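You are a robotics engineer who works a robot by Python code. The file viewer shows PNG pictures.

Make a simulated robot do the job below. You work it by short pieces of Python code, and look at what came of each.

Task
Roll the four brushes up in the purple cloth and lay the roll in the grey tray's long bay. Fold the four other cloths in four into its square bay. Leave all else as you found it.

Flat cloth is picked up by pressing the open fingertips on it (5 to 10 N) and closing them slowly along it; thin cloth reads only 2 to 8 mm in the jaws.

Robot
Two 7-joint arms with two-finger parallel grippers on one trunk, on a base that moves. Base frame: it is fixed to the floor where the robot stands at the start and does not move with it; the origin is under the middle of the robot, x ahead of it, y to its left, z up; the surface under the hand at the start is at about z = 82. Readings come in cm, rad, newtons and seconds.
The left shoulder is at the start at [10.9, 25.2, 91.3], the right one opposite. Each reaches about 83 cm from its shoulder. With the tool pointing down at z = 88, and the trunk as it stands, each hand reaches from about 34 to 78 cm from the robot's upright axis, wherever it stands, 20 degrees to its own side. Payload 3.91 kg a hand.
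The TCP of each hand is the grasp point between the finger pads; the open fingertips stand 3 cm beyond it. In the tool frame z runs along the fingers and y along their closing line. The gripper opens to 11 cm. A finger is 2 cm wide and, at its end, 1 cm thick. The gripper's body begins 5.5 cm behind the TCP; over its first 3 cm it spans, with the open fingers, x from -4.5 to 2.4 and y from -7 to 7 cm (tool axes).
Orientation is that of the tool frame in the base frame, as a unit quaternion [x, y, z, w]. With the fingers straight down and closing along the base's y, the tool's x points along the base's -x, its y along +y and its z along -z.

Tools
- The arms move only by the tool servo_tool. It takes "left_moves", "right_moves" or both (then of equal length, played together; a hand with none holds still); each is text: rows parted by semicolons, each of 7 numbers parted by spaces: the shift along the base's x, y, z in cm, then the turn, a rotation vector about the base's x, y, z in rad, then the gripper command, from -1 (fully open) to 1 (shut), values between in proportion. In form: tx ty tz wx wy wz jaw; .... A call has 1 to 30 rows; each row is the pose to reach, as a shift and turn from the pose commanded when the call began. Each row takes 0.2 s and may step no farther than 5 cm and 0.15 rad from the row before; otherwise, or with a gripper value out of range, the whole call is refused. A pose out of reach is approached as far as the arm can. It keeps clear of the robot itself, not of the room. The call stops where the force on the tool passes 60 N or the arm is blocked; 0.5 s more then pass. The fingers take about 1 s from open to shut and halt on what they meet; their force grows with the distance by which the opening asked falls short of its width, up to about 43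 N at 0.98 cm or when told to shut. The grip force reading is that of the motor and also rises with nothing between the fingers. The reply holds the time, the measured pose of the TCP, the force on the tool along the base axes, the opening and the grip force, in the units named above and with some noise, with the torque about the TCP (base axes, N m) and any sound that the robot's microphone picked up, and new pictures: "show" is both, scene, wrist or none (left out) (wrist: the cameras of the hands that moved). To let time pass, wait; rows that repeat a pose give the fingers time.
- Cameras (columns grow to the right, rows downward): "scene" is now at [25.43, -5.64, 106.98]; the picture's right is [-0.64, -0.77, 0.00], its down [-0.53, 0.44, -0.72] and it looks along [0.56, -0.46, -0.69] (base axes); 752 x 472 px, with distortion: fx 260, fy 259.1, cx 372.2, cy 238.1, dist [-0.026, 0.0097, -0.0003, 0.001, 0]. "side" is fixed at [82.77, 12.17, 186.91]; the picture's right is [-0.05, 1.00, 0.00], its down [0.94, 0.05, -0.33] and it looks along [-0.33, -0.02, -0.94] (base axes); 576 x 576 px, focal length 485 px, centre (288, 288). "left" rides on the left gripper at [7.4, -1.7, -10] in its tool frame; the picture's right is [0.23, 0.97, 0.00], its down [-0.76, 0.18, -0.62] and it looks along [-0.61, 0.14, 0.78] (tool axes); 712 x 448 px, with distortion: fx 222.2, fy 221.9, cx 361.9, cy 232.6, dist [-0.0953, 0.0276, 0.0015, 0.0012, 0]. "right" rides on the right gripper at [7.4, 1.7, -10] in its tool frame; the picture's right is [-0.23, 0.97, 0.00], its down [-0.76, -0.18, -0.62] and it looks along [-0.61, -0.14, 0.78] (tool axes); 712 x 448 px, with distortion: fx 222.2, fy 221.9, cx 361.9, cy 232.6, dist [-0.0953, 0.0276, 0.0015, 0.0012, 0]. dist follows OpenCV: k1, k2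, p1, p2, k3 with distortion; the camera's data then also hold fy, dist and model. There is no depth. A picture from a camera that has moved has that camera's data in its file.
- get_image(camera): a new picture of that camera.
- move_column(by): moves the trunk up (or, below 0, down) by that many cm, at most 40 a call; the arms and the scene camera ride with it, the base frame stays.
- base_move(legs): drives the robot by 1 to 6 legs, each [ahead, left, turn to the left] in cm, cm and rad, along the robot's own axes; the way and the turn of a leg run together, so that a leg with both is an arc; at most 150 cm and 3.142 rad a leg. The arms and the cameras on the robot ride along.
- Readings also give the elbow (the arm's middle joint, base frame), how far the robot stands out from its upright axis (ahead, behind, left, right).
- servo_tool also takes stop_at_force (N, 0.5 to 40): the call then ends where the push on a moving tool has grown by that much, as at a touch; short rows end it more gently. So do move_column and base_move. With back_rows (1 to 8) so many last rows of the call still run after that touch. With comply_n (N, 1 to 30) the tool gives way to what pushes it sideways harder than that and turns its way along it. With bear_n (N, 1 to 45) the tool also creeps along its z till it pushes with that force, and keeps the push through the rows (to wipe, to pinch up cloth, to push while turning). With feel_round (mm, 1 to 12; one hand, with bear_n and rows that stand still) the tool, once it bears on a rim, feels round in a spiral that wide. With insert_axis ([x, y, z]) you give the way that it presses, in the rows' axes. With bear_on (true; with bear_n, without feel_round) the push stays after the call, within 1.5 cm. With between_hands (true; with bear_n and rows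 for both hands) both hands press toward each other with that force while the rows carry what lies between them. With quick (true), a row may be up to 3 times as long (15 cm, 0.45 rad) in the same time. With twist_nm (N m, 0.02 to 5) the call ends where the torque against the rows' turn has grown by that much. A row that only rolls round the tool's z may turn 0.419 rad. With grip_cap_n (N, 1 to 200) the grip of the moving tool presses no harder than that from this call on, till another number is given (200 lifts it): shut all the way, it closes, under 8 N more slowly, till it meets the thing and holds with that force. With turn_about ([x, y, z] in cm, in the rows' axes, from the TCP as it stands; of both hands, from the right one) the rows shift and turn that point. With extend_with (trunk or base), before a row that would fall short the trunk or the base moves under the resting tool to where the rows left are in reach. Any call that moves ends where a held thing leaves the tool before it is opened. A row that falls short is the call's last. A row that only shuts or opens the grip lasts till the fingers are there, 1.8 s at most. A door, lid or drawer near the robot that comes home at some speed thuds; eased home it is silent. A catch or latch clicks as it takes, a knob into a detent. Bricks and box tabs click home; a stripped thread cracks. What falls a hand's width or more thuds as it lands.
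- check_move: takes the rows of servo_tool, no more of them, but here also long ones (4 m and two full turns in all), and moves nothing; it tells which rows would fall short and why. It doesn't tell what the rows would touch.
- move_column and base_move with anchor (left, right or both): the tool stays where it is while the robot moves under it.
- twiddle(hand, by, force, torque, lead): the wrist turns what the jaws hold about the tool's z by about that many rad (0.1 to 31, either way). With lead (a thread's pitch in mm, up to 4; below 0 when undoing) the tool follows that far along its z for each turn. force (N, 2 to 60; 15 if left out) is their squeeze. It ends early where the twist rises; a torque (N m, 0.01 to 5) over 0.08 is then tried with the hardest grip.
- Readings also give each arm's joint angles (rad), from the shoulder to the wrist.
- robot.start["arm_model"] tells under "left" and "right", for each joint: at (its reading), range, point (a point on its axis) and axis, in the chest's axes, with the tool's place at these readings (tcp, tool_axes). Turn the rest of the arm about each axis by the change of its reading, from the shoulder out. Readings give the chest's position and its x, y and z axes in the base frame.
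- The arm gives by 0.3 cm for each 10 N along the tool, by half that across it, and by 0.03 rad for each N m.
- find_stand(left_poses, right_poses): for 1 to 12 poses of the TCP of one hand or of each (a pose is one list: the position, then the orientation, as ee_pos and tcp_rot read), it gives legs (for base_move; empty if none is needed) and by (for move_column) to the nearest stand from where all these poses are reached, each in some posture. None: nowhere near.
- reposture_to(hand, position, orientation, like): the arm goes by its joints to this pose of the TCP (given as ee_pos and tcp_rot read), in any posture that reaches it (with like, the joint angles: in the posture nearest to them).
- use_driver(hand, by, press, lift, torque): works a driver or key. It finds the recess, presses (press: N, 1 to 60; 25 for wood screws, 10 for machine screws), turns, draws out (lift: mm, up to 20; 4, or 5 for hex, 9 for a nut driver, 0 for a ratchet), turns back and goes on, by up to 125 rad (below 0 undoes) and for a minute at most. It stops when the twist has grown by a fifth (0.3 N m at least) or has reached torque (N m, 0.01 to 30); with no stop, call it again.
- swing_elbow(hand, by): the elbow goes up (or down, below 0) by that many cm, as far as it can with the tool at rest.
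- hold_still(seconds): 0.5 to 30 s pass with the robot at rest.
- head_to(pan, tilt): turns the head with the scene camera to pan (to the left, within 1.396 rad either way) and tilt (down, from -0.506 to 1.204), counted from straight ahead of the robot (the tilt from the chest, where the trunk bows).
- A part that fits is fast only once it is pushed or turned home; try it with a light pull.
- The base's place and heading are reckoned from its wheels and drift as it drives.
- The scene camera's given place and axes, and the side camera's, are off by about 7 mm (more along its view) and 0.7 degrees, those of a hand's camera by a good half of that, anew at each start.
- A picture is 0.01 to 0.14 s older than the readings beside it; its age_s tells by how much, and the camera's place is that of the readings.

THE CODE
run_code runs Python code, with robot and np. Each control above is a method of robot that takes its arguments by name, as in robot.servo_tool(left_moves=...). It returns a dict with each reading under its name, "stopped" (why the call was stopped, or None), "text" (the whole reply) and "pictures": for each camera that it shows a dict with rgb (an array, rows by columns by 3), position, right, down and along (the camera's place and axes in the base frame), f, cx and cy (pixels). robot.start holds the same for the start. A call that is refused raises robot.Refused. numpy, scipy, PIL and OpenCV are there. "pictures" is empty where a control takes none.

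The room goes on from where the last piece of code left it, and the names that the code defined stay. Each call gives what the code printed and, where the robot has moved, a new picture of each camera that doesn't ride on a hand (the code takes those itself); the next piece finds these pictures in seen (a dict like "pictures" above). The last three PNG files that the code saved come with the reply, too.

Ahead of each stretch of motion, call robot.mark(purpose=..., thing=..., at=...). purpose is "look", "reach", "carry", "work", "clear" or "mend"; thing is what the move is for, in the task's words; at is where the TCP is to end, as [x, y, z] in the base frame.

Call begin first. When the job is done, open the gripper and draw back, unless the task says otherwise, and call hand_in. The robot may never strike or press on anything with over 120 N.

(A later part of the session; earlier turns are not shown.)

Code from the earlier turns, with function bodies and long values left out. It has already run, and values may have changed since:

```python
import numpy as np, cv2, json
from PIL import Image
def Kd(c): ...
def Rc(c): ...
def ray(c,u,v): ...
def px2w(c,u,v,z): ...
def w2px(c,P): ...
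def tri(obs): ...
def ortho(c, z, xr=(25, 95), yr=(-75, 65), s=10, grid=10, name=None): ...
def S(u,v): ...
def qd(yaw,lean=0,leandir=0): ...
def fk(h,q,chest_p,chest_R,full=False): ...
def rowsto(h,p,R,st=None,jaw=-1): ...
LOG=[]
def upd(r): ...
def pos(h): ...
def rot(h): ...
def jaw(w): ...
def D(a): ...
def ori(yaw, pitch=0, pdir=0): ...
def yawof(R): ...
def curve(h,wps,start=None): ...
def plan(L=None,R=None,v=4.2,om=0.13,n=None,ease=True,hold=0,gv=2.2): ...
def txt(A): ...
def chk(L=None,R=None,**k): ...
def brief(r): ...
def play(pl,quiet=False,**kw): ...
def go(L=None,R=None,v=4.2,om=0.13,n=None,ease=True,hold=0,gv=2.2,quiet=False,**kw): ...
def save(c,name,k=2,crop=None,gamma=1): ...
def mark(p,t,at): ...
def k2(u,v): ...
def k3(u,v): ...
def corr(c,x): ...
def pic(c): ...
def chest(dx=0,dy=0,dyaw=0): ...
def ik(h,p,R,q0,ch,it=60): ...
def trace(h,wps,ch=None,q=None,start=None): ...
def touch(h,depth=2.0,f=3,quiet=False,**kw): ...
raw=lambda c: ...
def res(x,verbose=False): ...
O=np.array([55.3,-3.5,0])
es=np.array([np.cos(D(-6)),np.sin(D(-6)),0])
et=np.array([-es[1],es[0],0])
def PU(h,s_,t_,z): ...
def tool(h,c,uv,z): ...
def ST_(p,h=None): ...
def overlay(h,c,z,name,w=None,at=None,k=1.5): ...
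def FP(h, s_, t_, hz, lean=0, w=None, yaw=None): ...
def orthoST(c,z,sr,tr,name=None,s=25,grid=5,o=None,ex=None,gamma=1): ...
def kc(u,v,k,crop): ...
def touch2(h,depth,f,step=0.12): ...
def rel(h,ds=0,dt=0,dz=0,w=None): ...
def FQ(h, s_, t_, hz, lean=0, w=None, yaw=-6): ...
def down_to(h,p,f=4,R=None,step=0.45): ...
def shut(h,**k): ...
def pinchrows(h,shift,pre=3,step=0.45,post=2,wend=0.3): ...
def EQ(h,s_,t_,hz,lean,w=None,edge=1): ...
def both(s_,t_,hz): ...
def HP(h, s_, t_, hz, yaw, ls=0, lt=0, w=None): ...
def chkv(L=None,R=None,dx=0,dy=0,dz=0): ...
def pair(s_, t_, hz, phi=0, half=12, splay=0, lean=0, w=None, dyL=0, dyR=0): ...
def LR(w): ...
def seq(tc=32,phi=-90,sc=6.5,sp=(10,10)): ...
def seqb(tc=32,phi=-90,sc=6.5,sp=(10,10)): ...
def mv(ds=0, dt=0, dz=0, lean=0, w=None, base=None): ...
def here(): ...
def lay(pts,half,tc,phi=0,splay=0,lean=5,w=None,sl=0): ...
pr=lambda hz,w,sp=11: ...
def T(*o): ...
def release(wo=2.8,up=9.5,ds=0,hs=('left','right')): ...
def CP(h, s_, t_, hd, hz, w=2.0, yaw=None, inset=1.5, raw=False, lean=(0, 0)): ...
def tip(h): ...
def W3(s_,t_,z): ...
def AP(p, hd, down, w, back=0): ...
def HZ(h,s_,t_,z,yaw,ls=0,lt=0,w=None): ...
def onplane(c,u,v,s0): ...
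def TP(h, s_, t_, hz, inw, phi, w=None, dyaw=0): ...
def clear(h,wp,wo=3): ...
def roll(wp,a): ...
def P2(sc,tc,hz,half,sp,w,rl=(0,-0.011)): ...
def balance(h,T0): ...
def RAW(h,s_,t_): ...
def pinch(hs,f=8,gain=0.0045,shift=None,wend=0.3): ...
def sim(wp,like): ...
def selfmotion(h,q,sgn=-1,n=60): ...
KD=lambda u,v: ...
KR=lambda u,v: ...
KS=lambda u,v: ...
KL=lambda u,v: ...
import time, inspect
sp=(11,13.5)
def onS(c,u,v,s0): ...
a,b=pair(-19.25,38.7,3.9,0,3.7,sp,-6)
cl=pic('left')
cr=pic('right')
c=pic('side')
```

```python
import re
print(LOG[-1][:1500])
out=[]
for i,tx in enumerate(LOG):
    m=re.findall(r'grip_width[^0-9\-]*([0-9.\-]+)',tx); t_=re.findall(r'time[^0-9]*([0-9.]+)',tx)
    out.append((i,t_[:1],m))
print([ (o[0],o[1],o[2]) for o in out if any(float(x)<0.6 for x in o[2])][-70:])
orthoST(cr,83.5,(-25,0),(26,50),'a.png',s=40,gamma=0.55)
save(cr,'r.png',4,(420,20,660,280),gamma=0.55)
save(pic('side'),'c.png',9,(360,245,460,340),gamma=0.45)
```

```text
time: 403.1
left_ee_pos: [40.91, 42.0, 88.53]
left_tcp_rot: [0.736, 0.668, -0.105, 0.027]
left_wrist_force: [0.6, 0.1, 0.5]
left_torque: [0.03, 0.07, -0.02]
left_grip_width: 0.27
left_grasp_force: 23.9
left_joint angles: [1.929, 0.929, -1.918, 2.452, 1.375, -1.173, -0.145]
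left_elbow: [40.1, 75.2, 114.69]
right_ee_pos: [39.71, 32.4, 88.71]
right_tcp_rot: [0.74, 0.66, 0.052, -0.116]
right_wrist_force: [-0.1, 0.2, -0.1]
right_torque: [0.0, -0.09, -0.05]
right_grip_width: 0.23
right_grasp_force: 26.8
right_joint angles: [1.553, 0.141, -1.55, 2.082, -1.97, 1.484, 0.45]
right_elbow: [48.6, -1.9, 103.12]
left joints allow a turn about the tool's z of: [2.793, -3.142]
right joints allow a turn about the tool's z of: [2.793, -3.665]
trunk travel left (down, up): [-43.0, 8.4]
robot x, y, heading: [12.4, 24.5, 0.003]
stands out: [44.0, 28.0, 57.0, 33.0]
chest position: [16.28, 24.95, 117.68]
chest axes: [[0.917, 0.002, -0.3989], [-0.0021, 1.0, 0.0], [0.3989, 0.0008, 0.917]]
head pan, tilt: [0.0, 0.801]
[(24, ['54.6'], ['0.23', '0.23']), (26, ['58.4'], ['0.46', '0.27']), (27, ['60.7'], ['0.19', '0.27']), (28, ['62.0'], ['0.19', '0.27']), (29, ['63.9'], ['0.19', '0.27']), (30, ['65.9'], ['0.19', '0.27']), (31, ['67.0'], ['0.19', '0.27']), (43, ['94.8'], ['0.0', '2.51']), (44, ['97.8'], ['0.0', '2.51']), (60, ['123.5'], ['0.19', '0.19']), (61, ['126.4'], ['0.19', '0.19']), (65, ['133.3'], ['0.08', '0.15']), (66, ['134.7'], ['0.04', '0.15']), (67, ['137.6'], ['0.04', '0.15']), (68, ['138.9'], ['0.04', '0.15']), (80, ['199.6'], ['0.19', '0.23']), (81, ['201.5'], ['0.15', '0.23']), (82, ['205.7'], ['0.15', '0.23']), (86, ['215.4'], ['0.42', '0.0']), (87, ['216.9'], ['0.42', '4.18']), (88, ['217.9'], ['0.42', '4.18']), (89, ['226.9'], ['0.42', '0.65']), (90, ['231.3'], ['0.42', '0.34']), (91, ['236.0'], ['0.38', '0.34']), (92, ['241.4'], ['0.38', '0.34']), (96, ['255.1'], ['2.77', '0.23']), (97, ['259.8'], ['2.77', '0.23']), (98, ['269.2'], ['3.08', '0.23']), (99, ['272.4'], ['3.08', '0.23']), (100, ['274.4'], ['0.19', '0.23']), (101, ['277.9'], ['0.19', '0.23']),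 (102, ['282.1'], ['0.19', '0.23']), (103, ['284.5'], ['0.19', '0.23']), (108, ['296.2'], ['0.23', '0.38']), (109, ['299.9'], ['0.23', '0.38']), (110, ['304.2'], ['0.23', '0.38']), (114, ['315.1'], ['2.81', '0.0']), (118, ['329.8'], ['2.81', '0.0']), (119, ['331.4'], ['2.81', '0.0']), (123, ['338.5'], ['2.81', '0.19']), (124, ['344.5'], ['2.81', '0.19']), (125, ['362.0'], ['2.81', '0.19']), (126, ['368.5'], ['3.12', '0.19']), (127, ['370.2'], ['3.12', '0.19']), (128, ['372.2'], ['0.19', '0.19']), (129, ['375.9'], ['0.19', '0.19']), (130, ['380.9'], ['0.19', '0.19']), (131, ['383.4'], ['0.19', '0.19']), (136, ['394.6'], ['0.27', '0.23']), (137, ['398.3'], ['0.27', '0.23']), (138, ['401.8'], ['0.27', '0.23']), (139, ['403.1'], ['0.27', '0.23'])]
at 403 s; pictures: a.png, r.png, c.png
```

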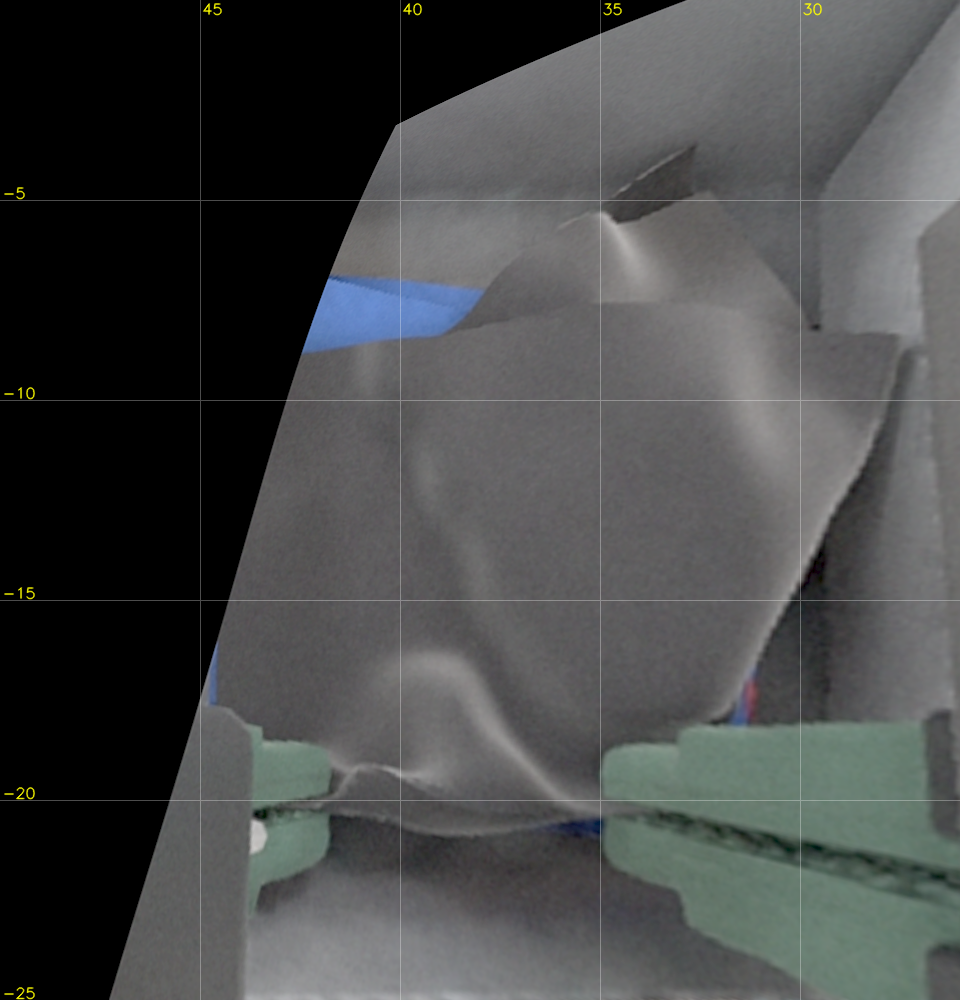

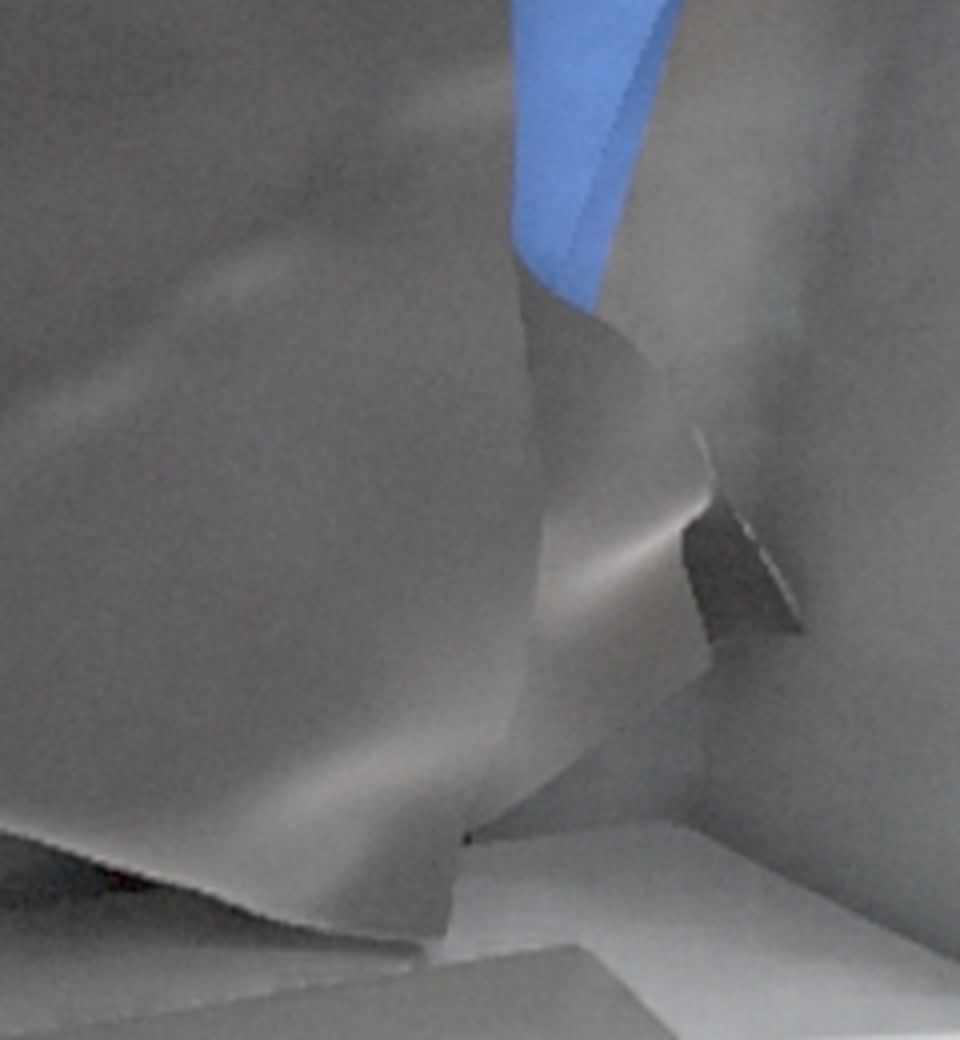

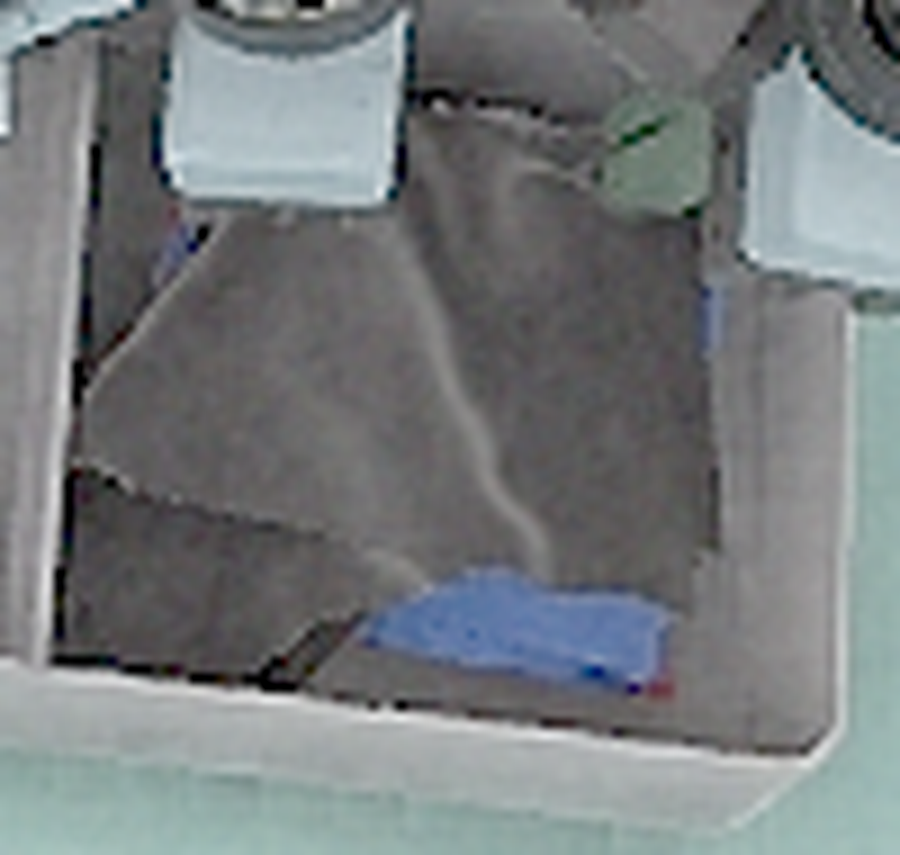

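```python
pts=[(-17.5,38.6,8.5,-3),(-12,38,17.5,2),(-4,35.5,23,5),(5,29,24.5,7),(11,24.5,24.5,8)]
w=[pair(s_,t_,z,0,3.68,sp,ln) for s_,t_,z,ln in pts]
Lend=HP('left',11,28,31,-96,8,0)
Rend=HP('right',9,8,23,-96,8,10,2.8)
Lw=[a for a,b in w]; Rw=[b for a,b in w]
chk(L=Lw+[Lend,HP('left',11,53,2,-96,0,0)],R=Rw+[Rend,HP('right',8,25,3,-96,0,10,2.8)],v=3.5)
```

```text
29 rows: every row is in reach
at 403 s; pictures: scene, side
```

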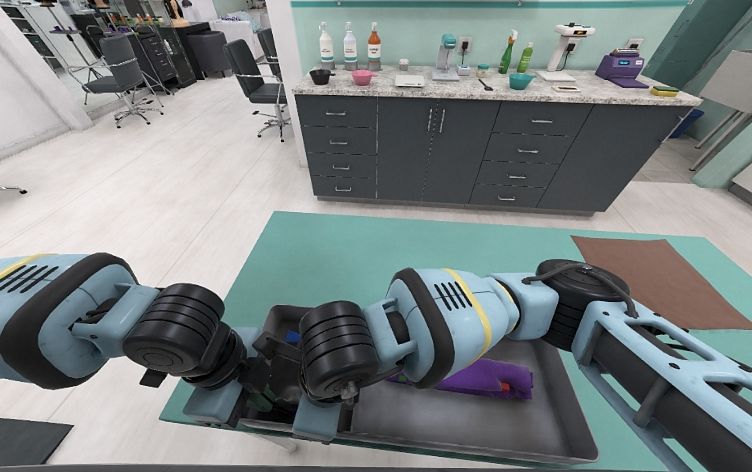

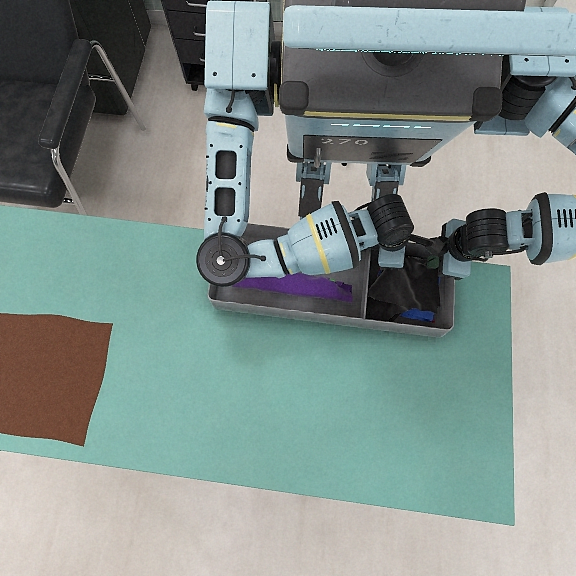

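```python
mark('mend','black cloth',W3(11,28,109))
go(L=Lw,R=Rw,v=3.5)
cl=pic('left'); cr=pic('right'); cs=pic('scene'); c=pic('side')
save(cr,'r.png',1.5,gamma=0.55)
save(cs,'s.png',4,(300,130,540,370),gamma=0.5)
save(cl,'l.png',1.5,gamma=0.55)
```

```text
t=406.4 stopped=None
  L p=[ 68.77  24.77 109.03] yaw=-97.4 F=[-0.2  0.3  0.1] w=0.27 g=23.4 q=[ 2.23  0.22 -1.62  1.32  1.8  -1.41 -0.59] el=[ 50.  55. 125.]
  R p=[ 67.56  15.21 109.15] yaw=-94.3 F=[-0.9 -0.2  0.1] w=0.23 g=26.7 q=[ 1.92  0.48 -1.15  1.61 -1.67  1.69 -0.39] el=[ 49. -13. 116.]
  left joints allow a turn about the tool's z of: [2.443, -3.665]
  right joints allow a turn about the tool's z of: [3.491, -2.618]
at 406 s; pictures: scene, side, r.png, s.png, l.png
```

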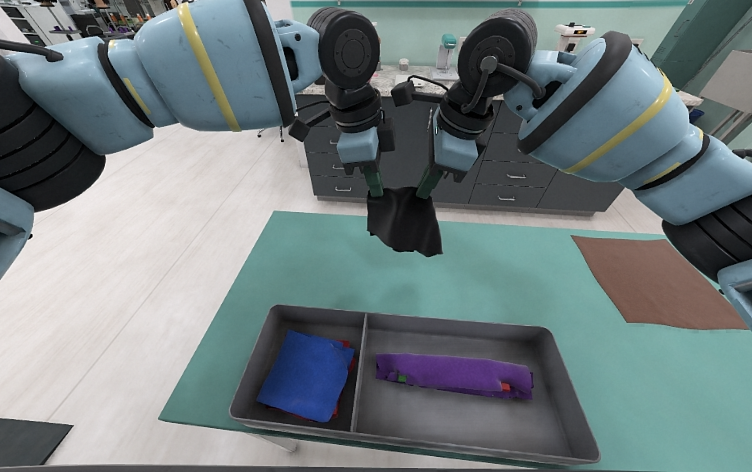

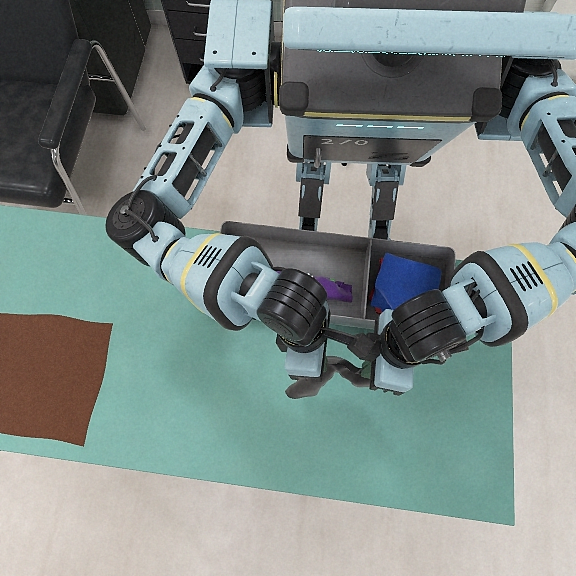

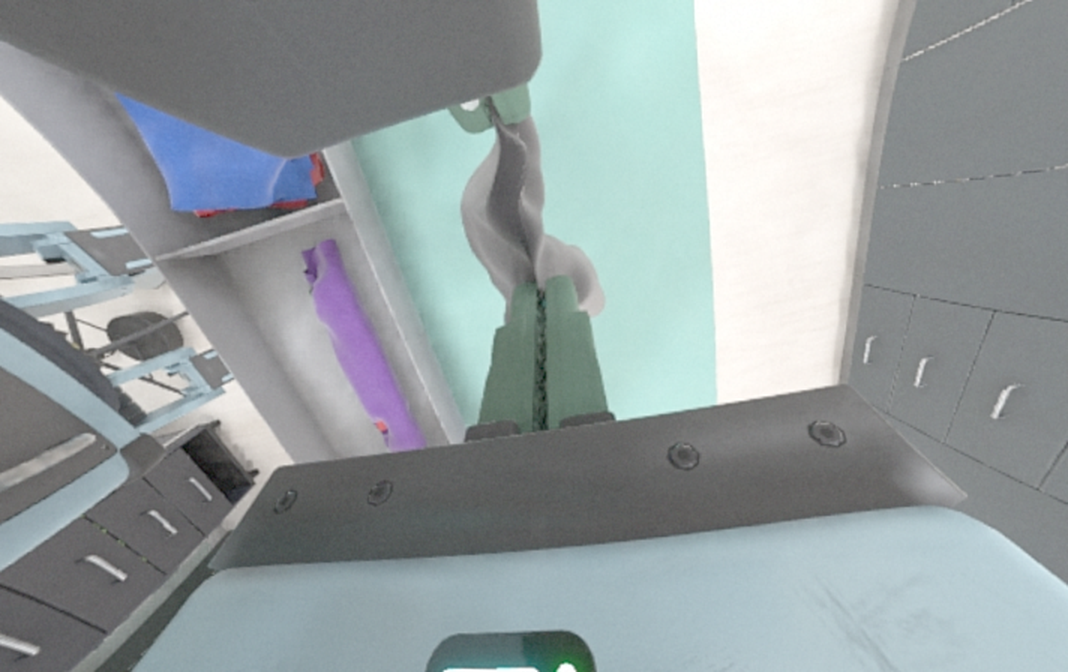

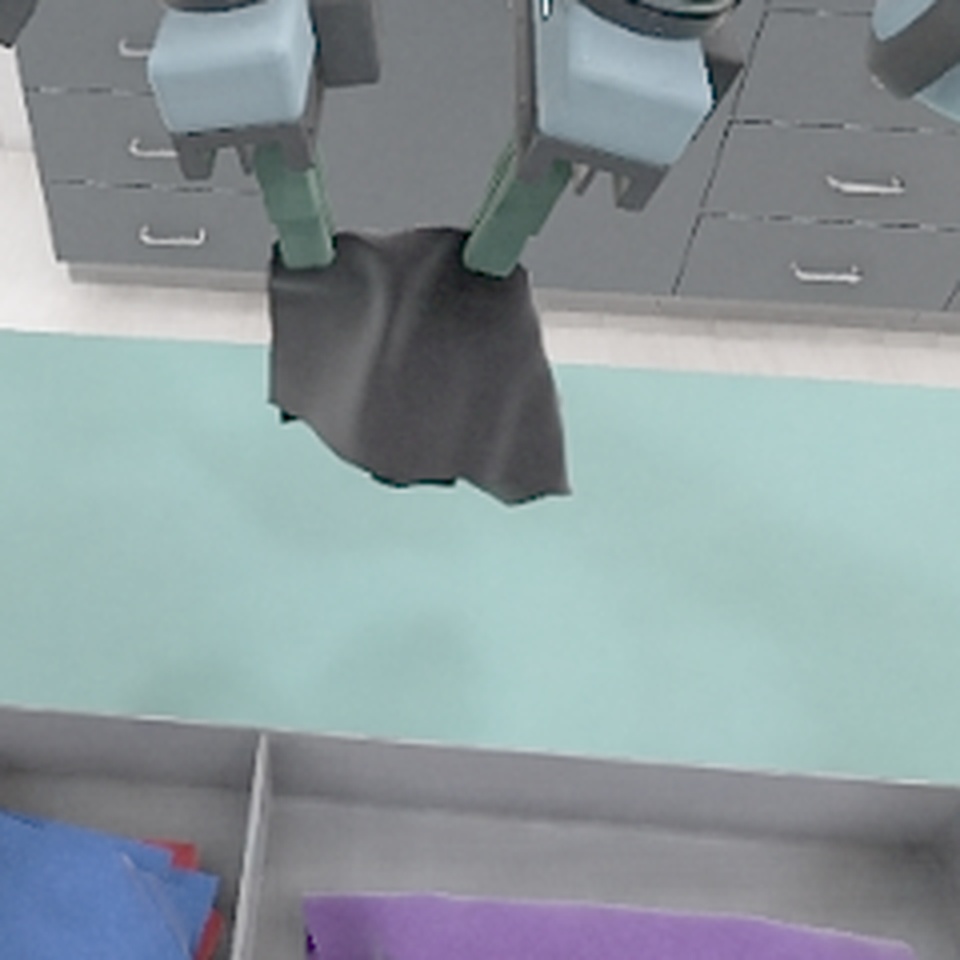

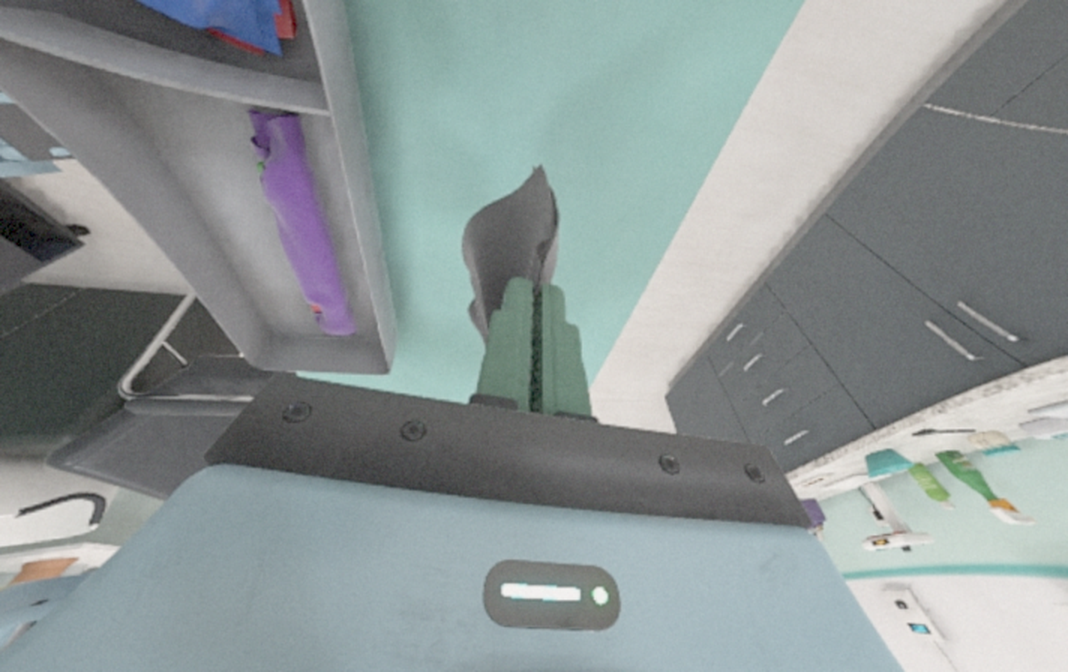

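```python
ims=[pic('left')['rgb'].astype(float) for i in range(6)]; cl2=dict(cl); cl2['rgb']=np.mean(ims,0).astype('uint8')
save(cl2,'l.png',8,(290,100,410,240),gamma=0.5)
ims=[pic('right')['rgb'].astype(float) for i in range(6)]; cr2=dict(cr); cr2['rgb']=np.mean(ims,0).astype('uint8')
save(cr2,'r.png',6,(280,50,430,230),gamma=0.7)
ims=[pic('scene')['rgb'].astype(float) for i in range(8)]; cs2=dict(cs); cs2['rgb']=np.mean(ims,0).astype('uint8')
save(cs2,'s.png',10,(355,175,455,265),gamma=0.45)
for uv in[(272,260),(272,402),(283,420),(372,475),(400,487),(455,483),(512,503),(570,492),(526,270),(305,268),(490,275)]:
    print(uv,onplane(cs,300+uv[0]/4,130+uv[1]/4,10.5))
```

```text
(272, 260) [ 10.5  30.2 105.6]
(272, 402) [10.5 30.4 96.8]
(283, 420) [10.5 29.8 95.6]
(372, 475) [10.5 25.  91.9]
(400, 487) [10.5 23.5 91.1]
(455, 483) [10.5 20.6 91.8]
(512, 503) [10.5 17.4 90.5]
(570, 492) [10.5 14.6 91.8]
(526, 270) [ 10.5  19.1 106. ]
(305, 268) [ 10.5  28.8 105.3]
(490, 275) [ 10.5  20.6 105.6]
at 409 s; pictures: l.png, r.png, s.png
```

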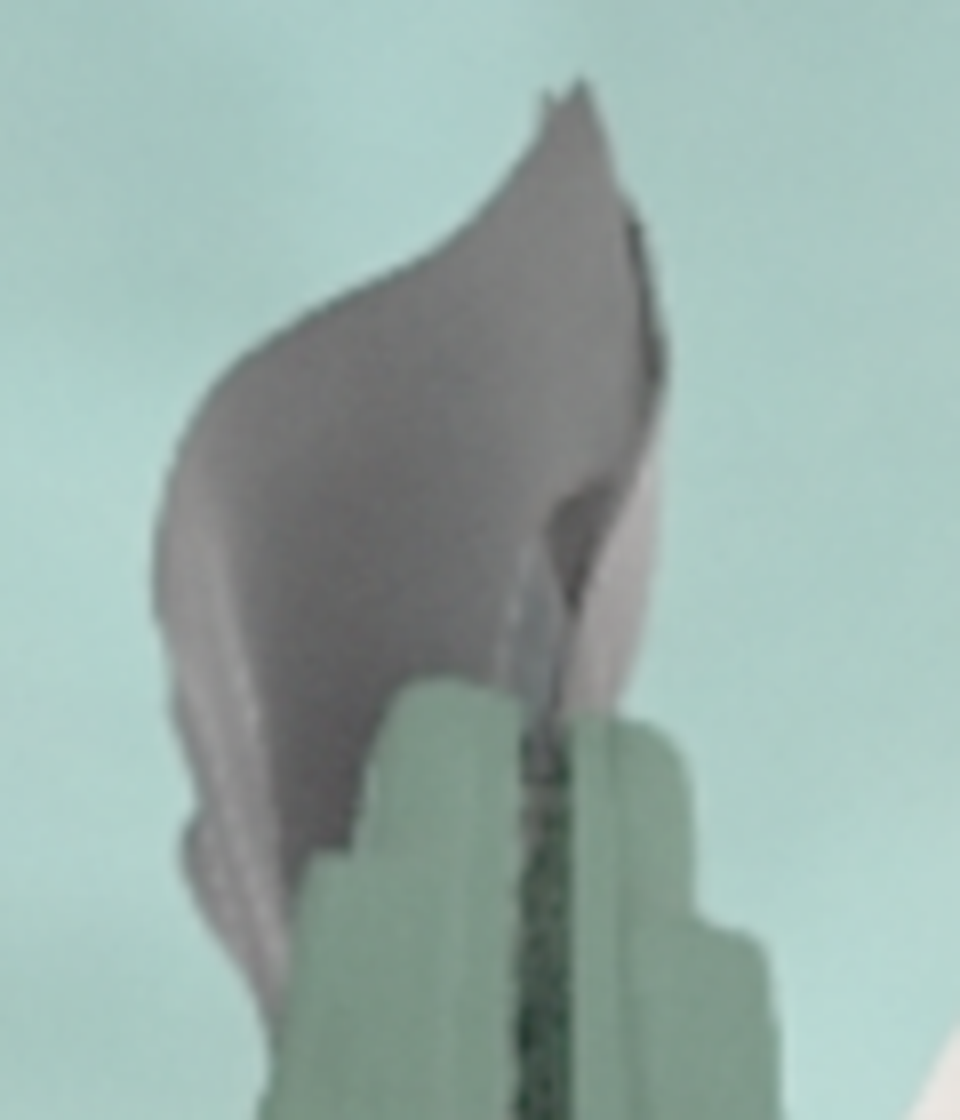

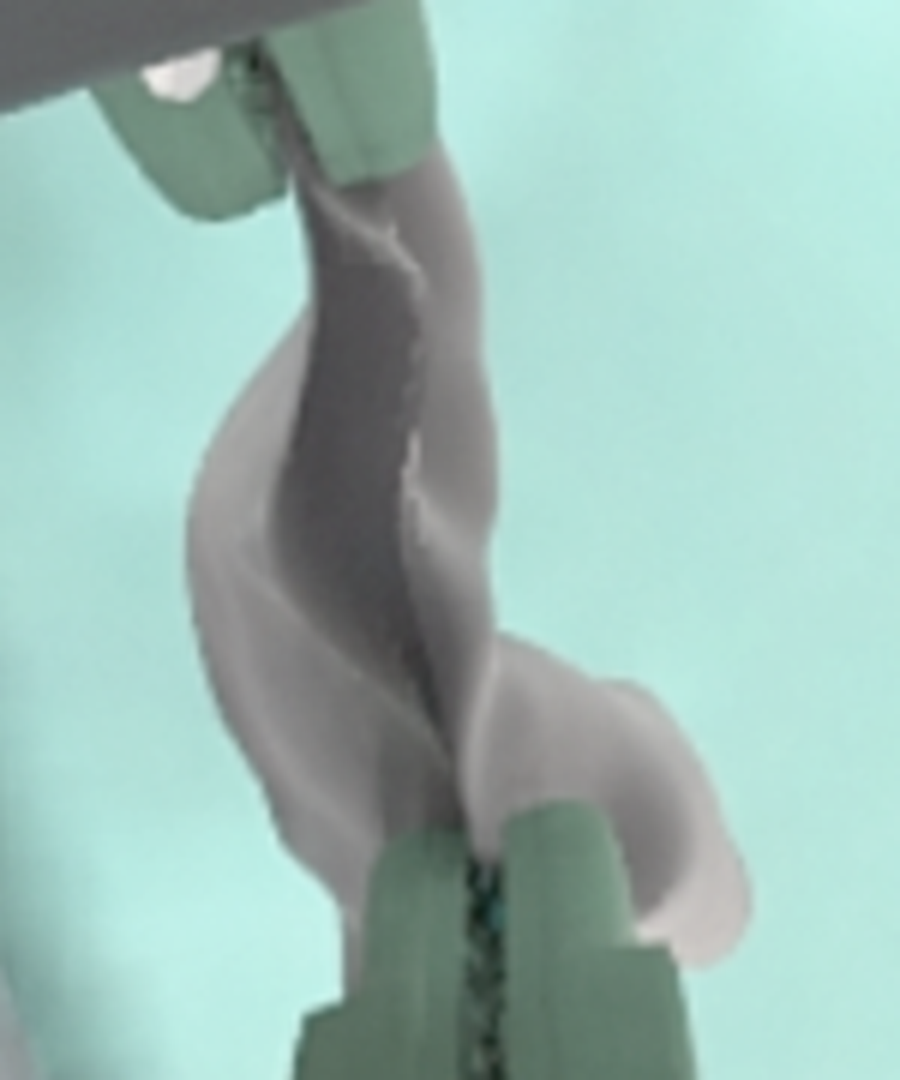

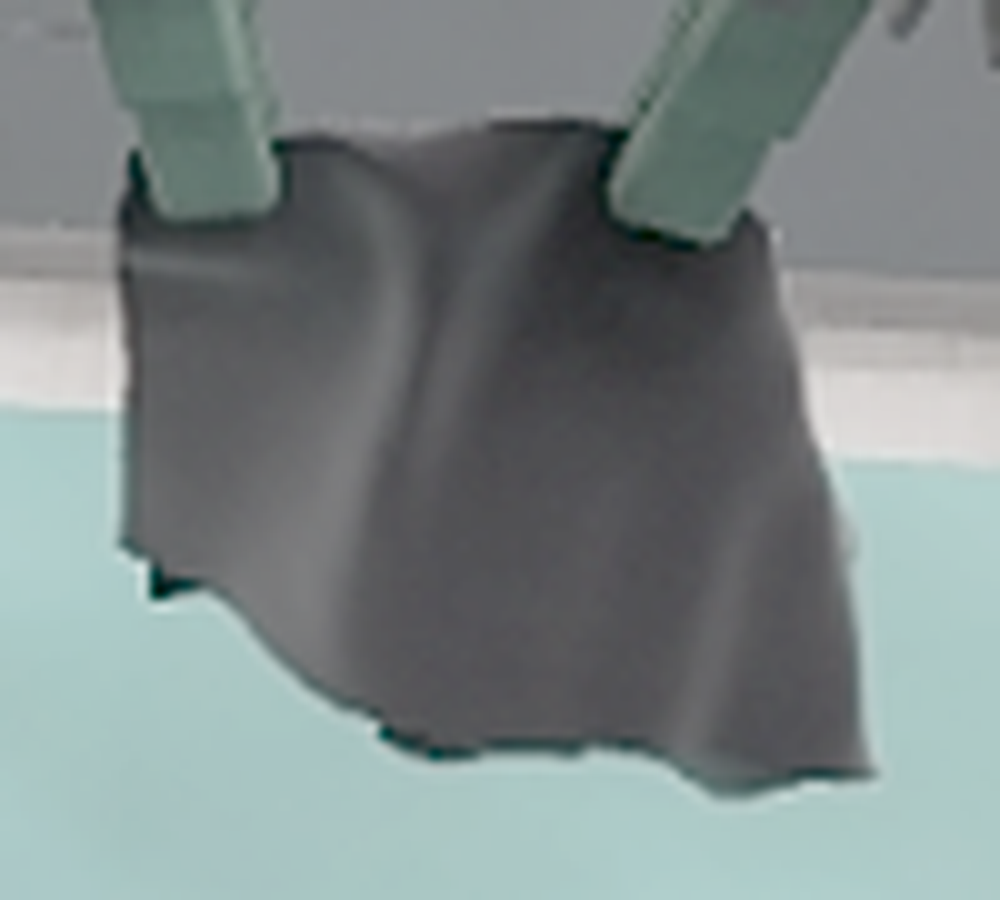

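```python
aL,aR=pair(11,24.5,24.5,0,3.68,sp,8)
Rw=[(aR[0],aR[1],2.8),(aR[0]+np.array([0,0,2.0])-1.5*et,aR[1],2.8),HP('right',9,7,24,-96,8,10,2.8)]
Lw=[(aL[0],aL[1],None),(aL[0]+np.array([0,0,1.5]),aL[1],None),HP('left',11,28,31,-96,8,0)]
chk(L=Lw,R=Rw,v=3.5)
mark('mend','black cloth',Lw[-1][0])
go(L=Lw,R=Rw,v=3.5,gv=1.4)
robot.hold_still(seconds=0.8) if False else None
cl=pic('left'); cr=pic('right'); cs=pic('scene'); c=pic('side')
save(cr,'r.png',1.5,gamma=0.55)
save(cs,'s.png',4,(280,110,520,350),gamma=0.5)
save(cl,'l.png',1.5,gamma=0.55)
```

```text
8 rows: every row is in reach
t=410.8 stopped=None
  L p=[ 68.76  24.12 115.65] yaw=-95.9 F=[-0.2  0.5 -0.4] w=0.27 g=22.9 q=[ 2.37  0.07 -1.64  1.14  1.81 -1.61 -0.61] el=[ 49.  50. 130.]
  R p=[ 64.12   1.81 108.77] yaw=-95.4 F=[-0.7 -0.1  0.4] w=2.81 g=0.0 q=[ 1.85  0.83 -1.09  1.81 -1.6   1.75 -0.51] el=[ 43. -23. 115.]
  left joints allow a turn about the tool's z of: [2.269, -3.84]
  right joints allow a turn about the tool's z of: [3.491, -2.443]
at 411 s; pictures: scene, side, r.png, s.png, l.png
```

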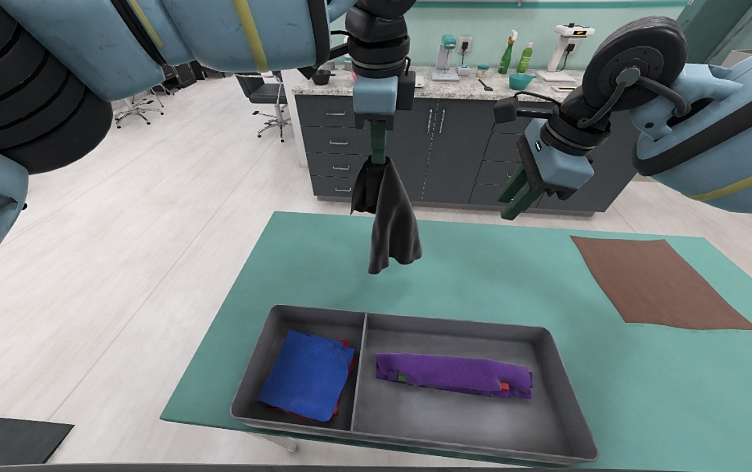

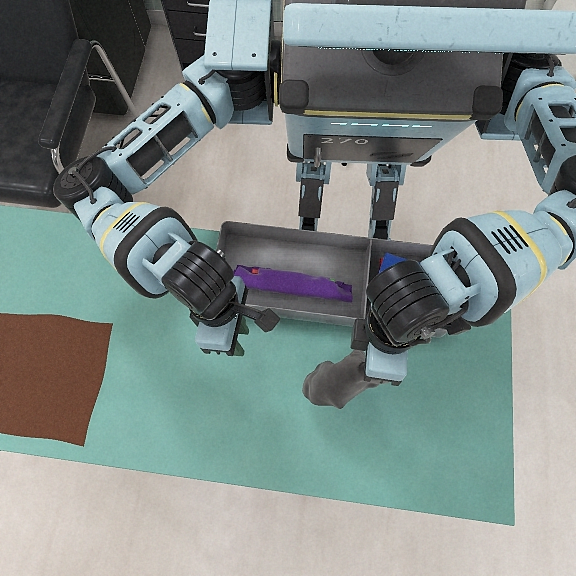

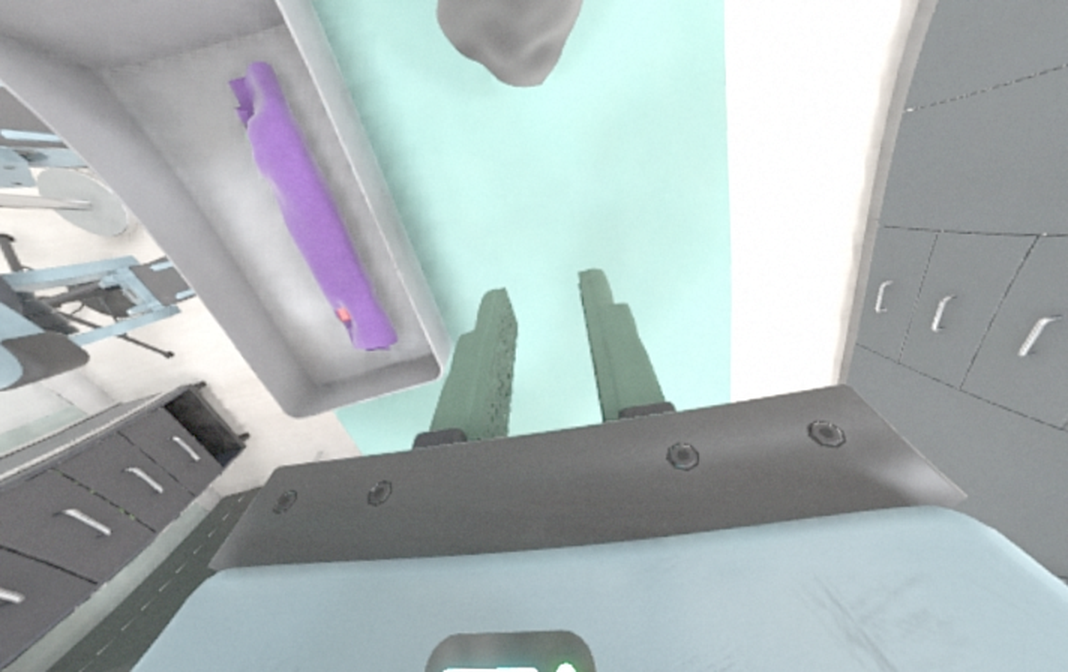

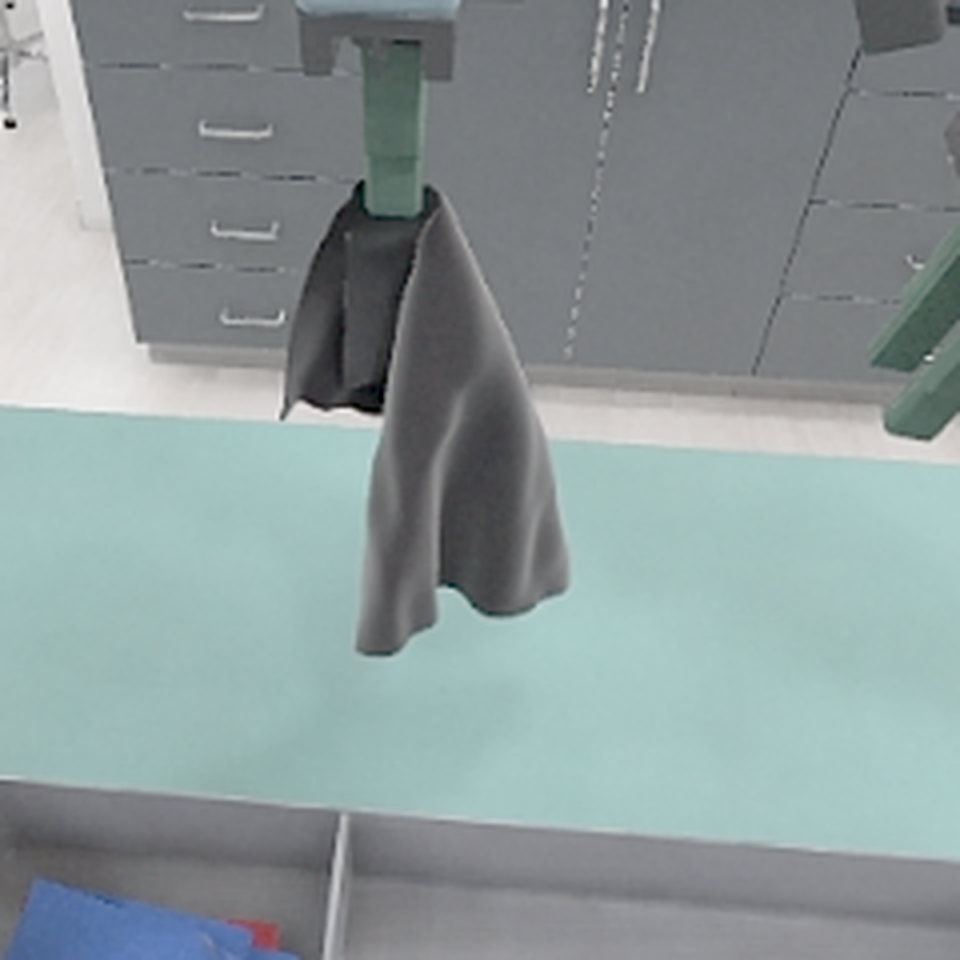

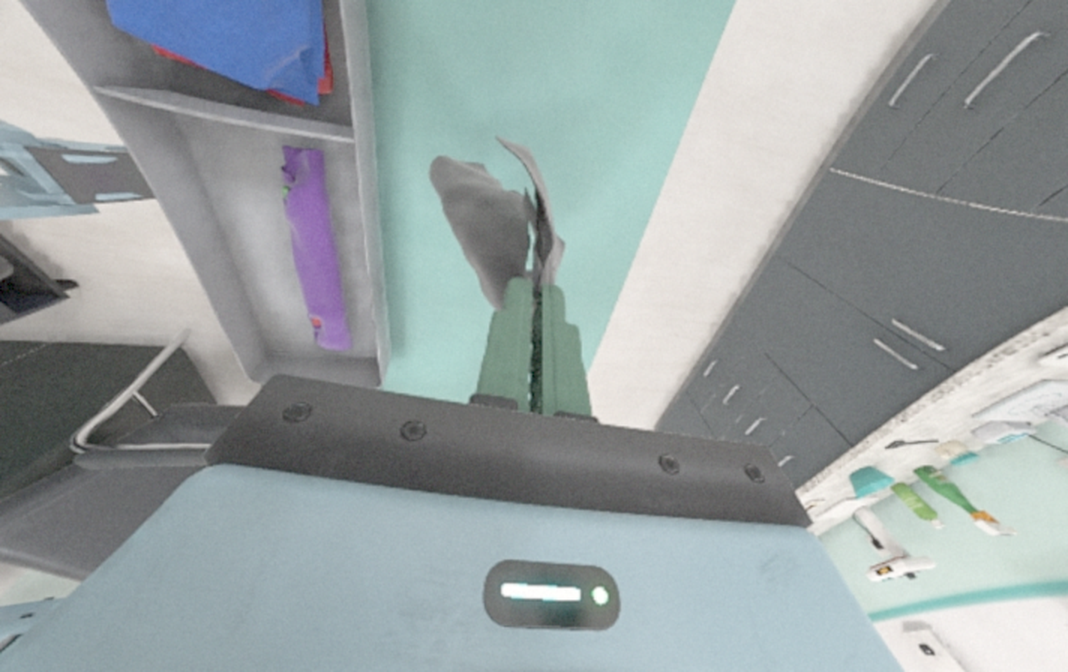

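```python
def avg(name,n=5):
    cs_=[pic(name) for i in range(n)]; d=dict(cs_[-1]); d['rgb']=np.mean([x['rgb'].astype(float) for x in cs_],0).astype('uint8'); return d
time.sleep(1.0)
cs=avg('scene'); c=avg('side'); cl=avg('left',3); cr=avg('right',3)
save(cs,'s.png',7,(330,140,450,290),gamma=0.45)
save(c,'c.png',9,(290,335,400,420),gamma=0.6)
a=Image.fromarray((255*(cl['rgb'][70:240,260:420]/255.)**0.55).astype('uint8')).resize((800,850),Image.LANCZOS)
b=Image.fromarray((255*(cr['rgb'][0:85,270:430]/255.)**0.7).astype('uint8')).resize((800,425),Image.LANCZOS)
im=Image.new('RGB',(800,1275)); im.paste(a,(0,0)); im.paste(b,(0,850)); im.save('l.png')
```

```text
at 415 s; pictures: s.png, c.png, l.png
```

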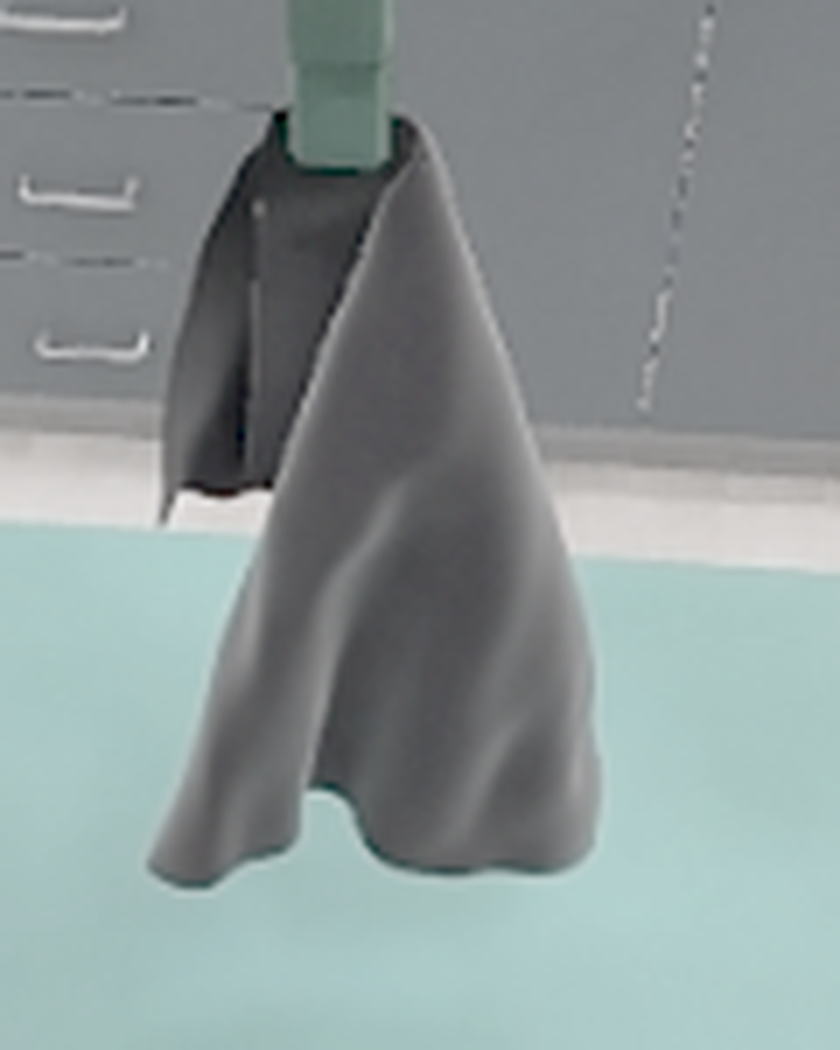

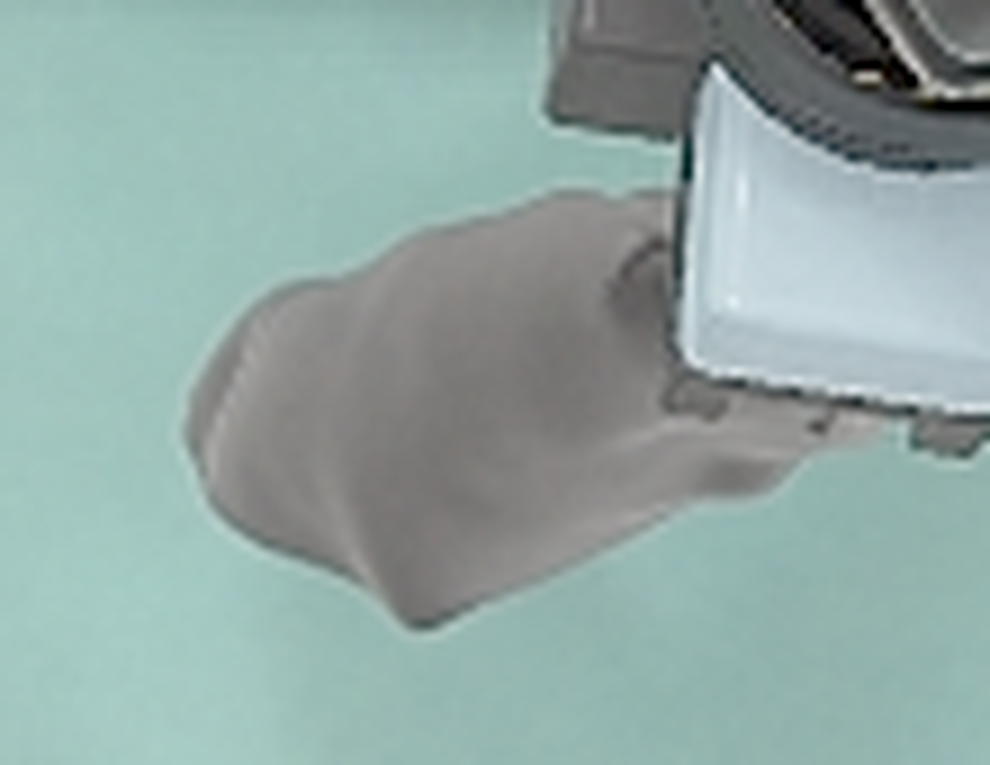

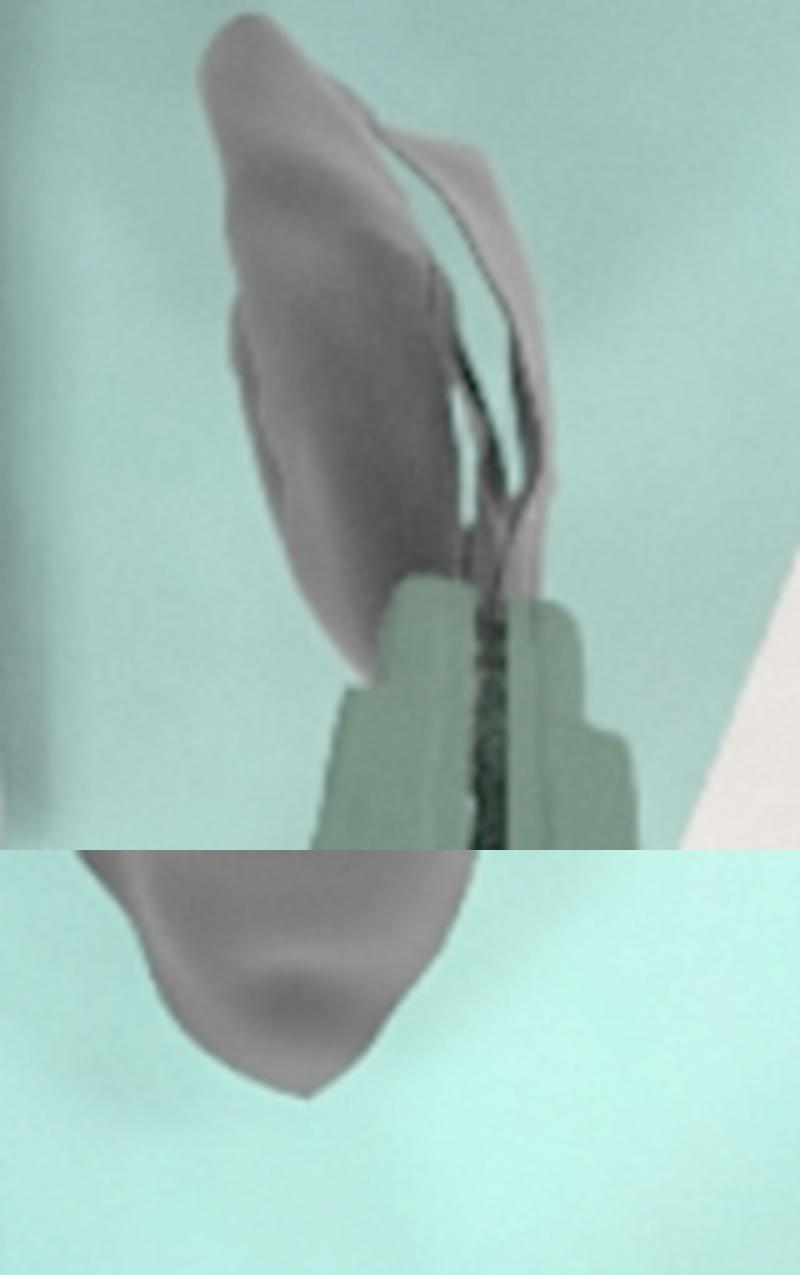

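```python
S=lambda u,v:(cs,330+u/7,140+v/7); C_=lambda u,v:(c,290+u/9,335+v/9); Lc=lambda u,v:(cl,260+u/5,70+v/5); Rc=lambda u,v:(cr,270+u/5,(v-850)/5)
for nm,ob in[('near lobe',[S(170,878),Lc(245,25)]),('right',[S(590,860),C_(190,430)]),('right2',[S(590,860),Rc(305,1095)]),('right3',[C_(190,430),Rc(305,1095)]),('farcorner',[C_(420,628),Rc(305,1095)]),('C1',[S(162,523),Lc(330,75)]),('C1b',[S(162,523),Lc(485,152)])]:
    p,e=tri(ob); print(nm,ST_(p).round(1),e)
for z in(84,86,88,90):
    print(z,'scene',[tuple(ST_(px2w(*S(*q),z))[:2].round(1)) for q in[(150,865),(200,885),(300,845),(320,790),(400,868),(500,870),(590,865)]])
    print(z,'side',[tuple(ST_(px2w(*C_(*q),z))[:2].round(1)) for q in[(420,628),(360,580),(250,530),(188,430),(290,285),(560,195)]])
print(ST_(tip('left'),'left'))
```

```text
Traceback (most recent call last):
  File "code145", line 3, in <module>
    p,e=tri(ob); print(nm,ST_(p).round(1),e)
        ~~~^^^^
  File "code2", line 24, in tri
    o,w=ray(c,u,v);M=np.eye(3)-np.outer(w,w);A+=M;b+=M@o;rs.append((o,M))
        ~~~^^^^^^^
  File "code2", line 11, in ray
    w=Rc(c).T@np.array([p[0],p[1],1.]); return np.array(c['position'],float),w/np.linalg.norm(w)
      ~~^^^
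TypeError: <lambda>() missing 1 required positional argument: 'v'
at 415 s; pictures: none, as the robot has not moved
```

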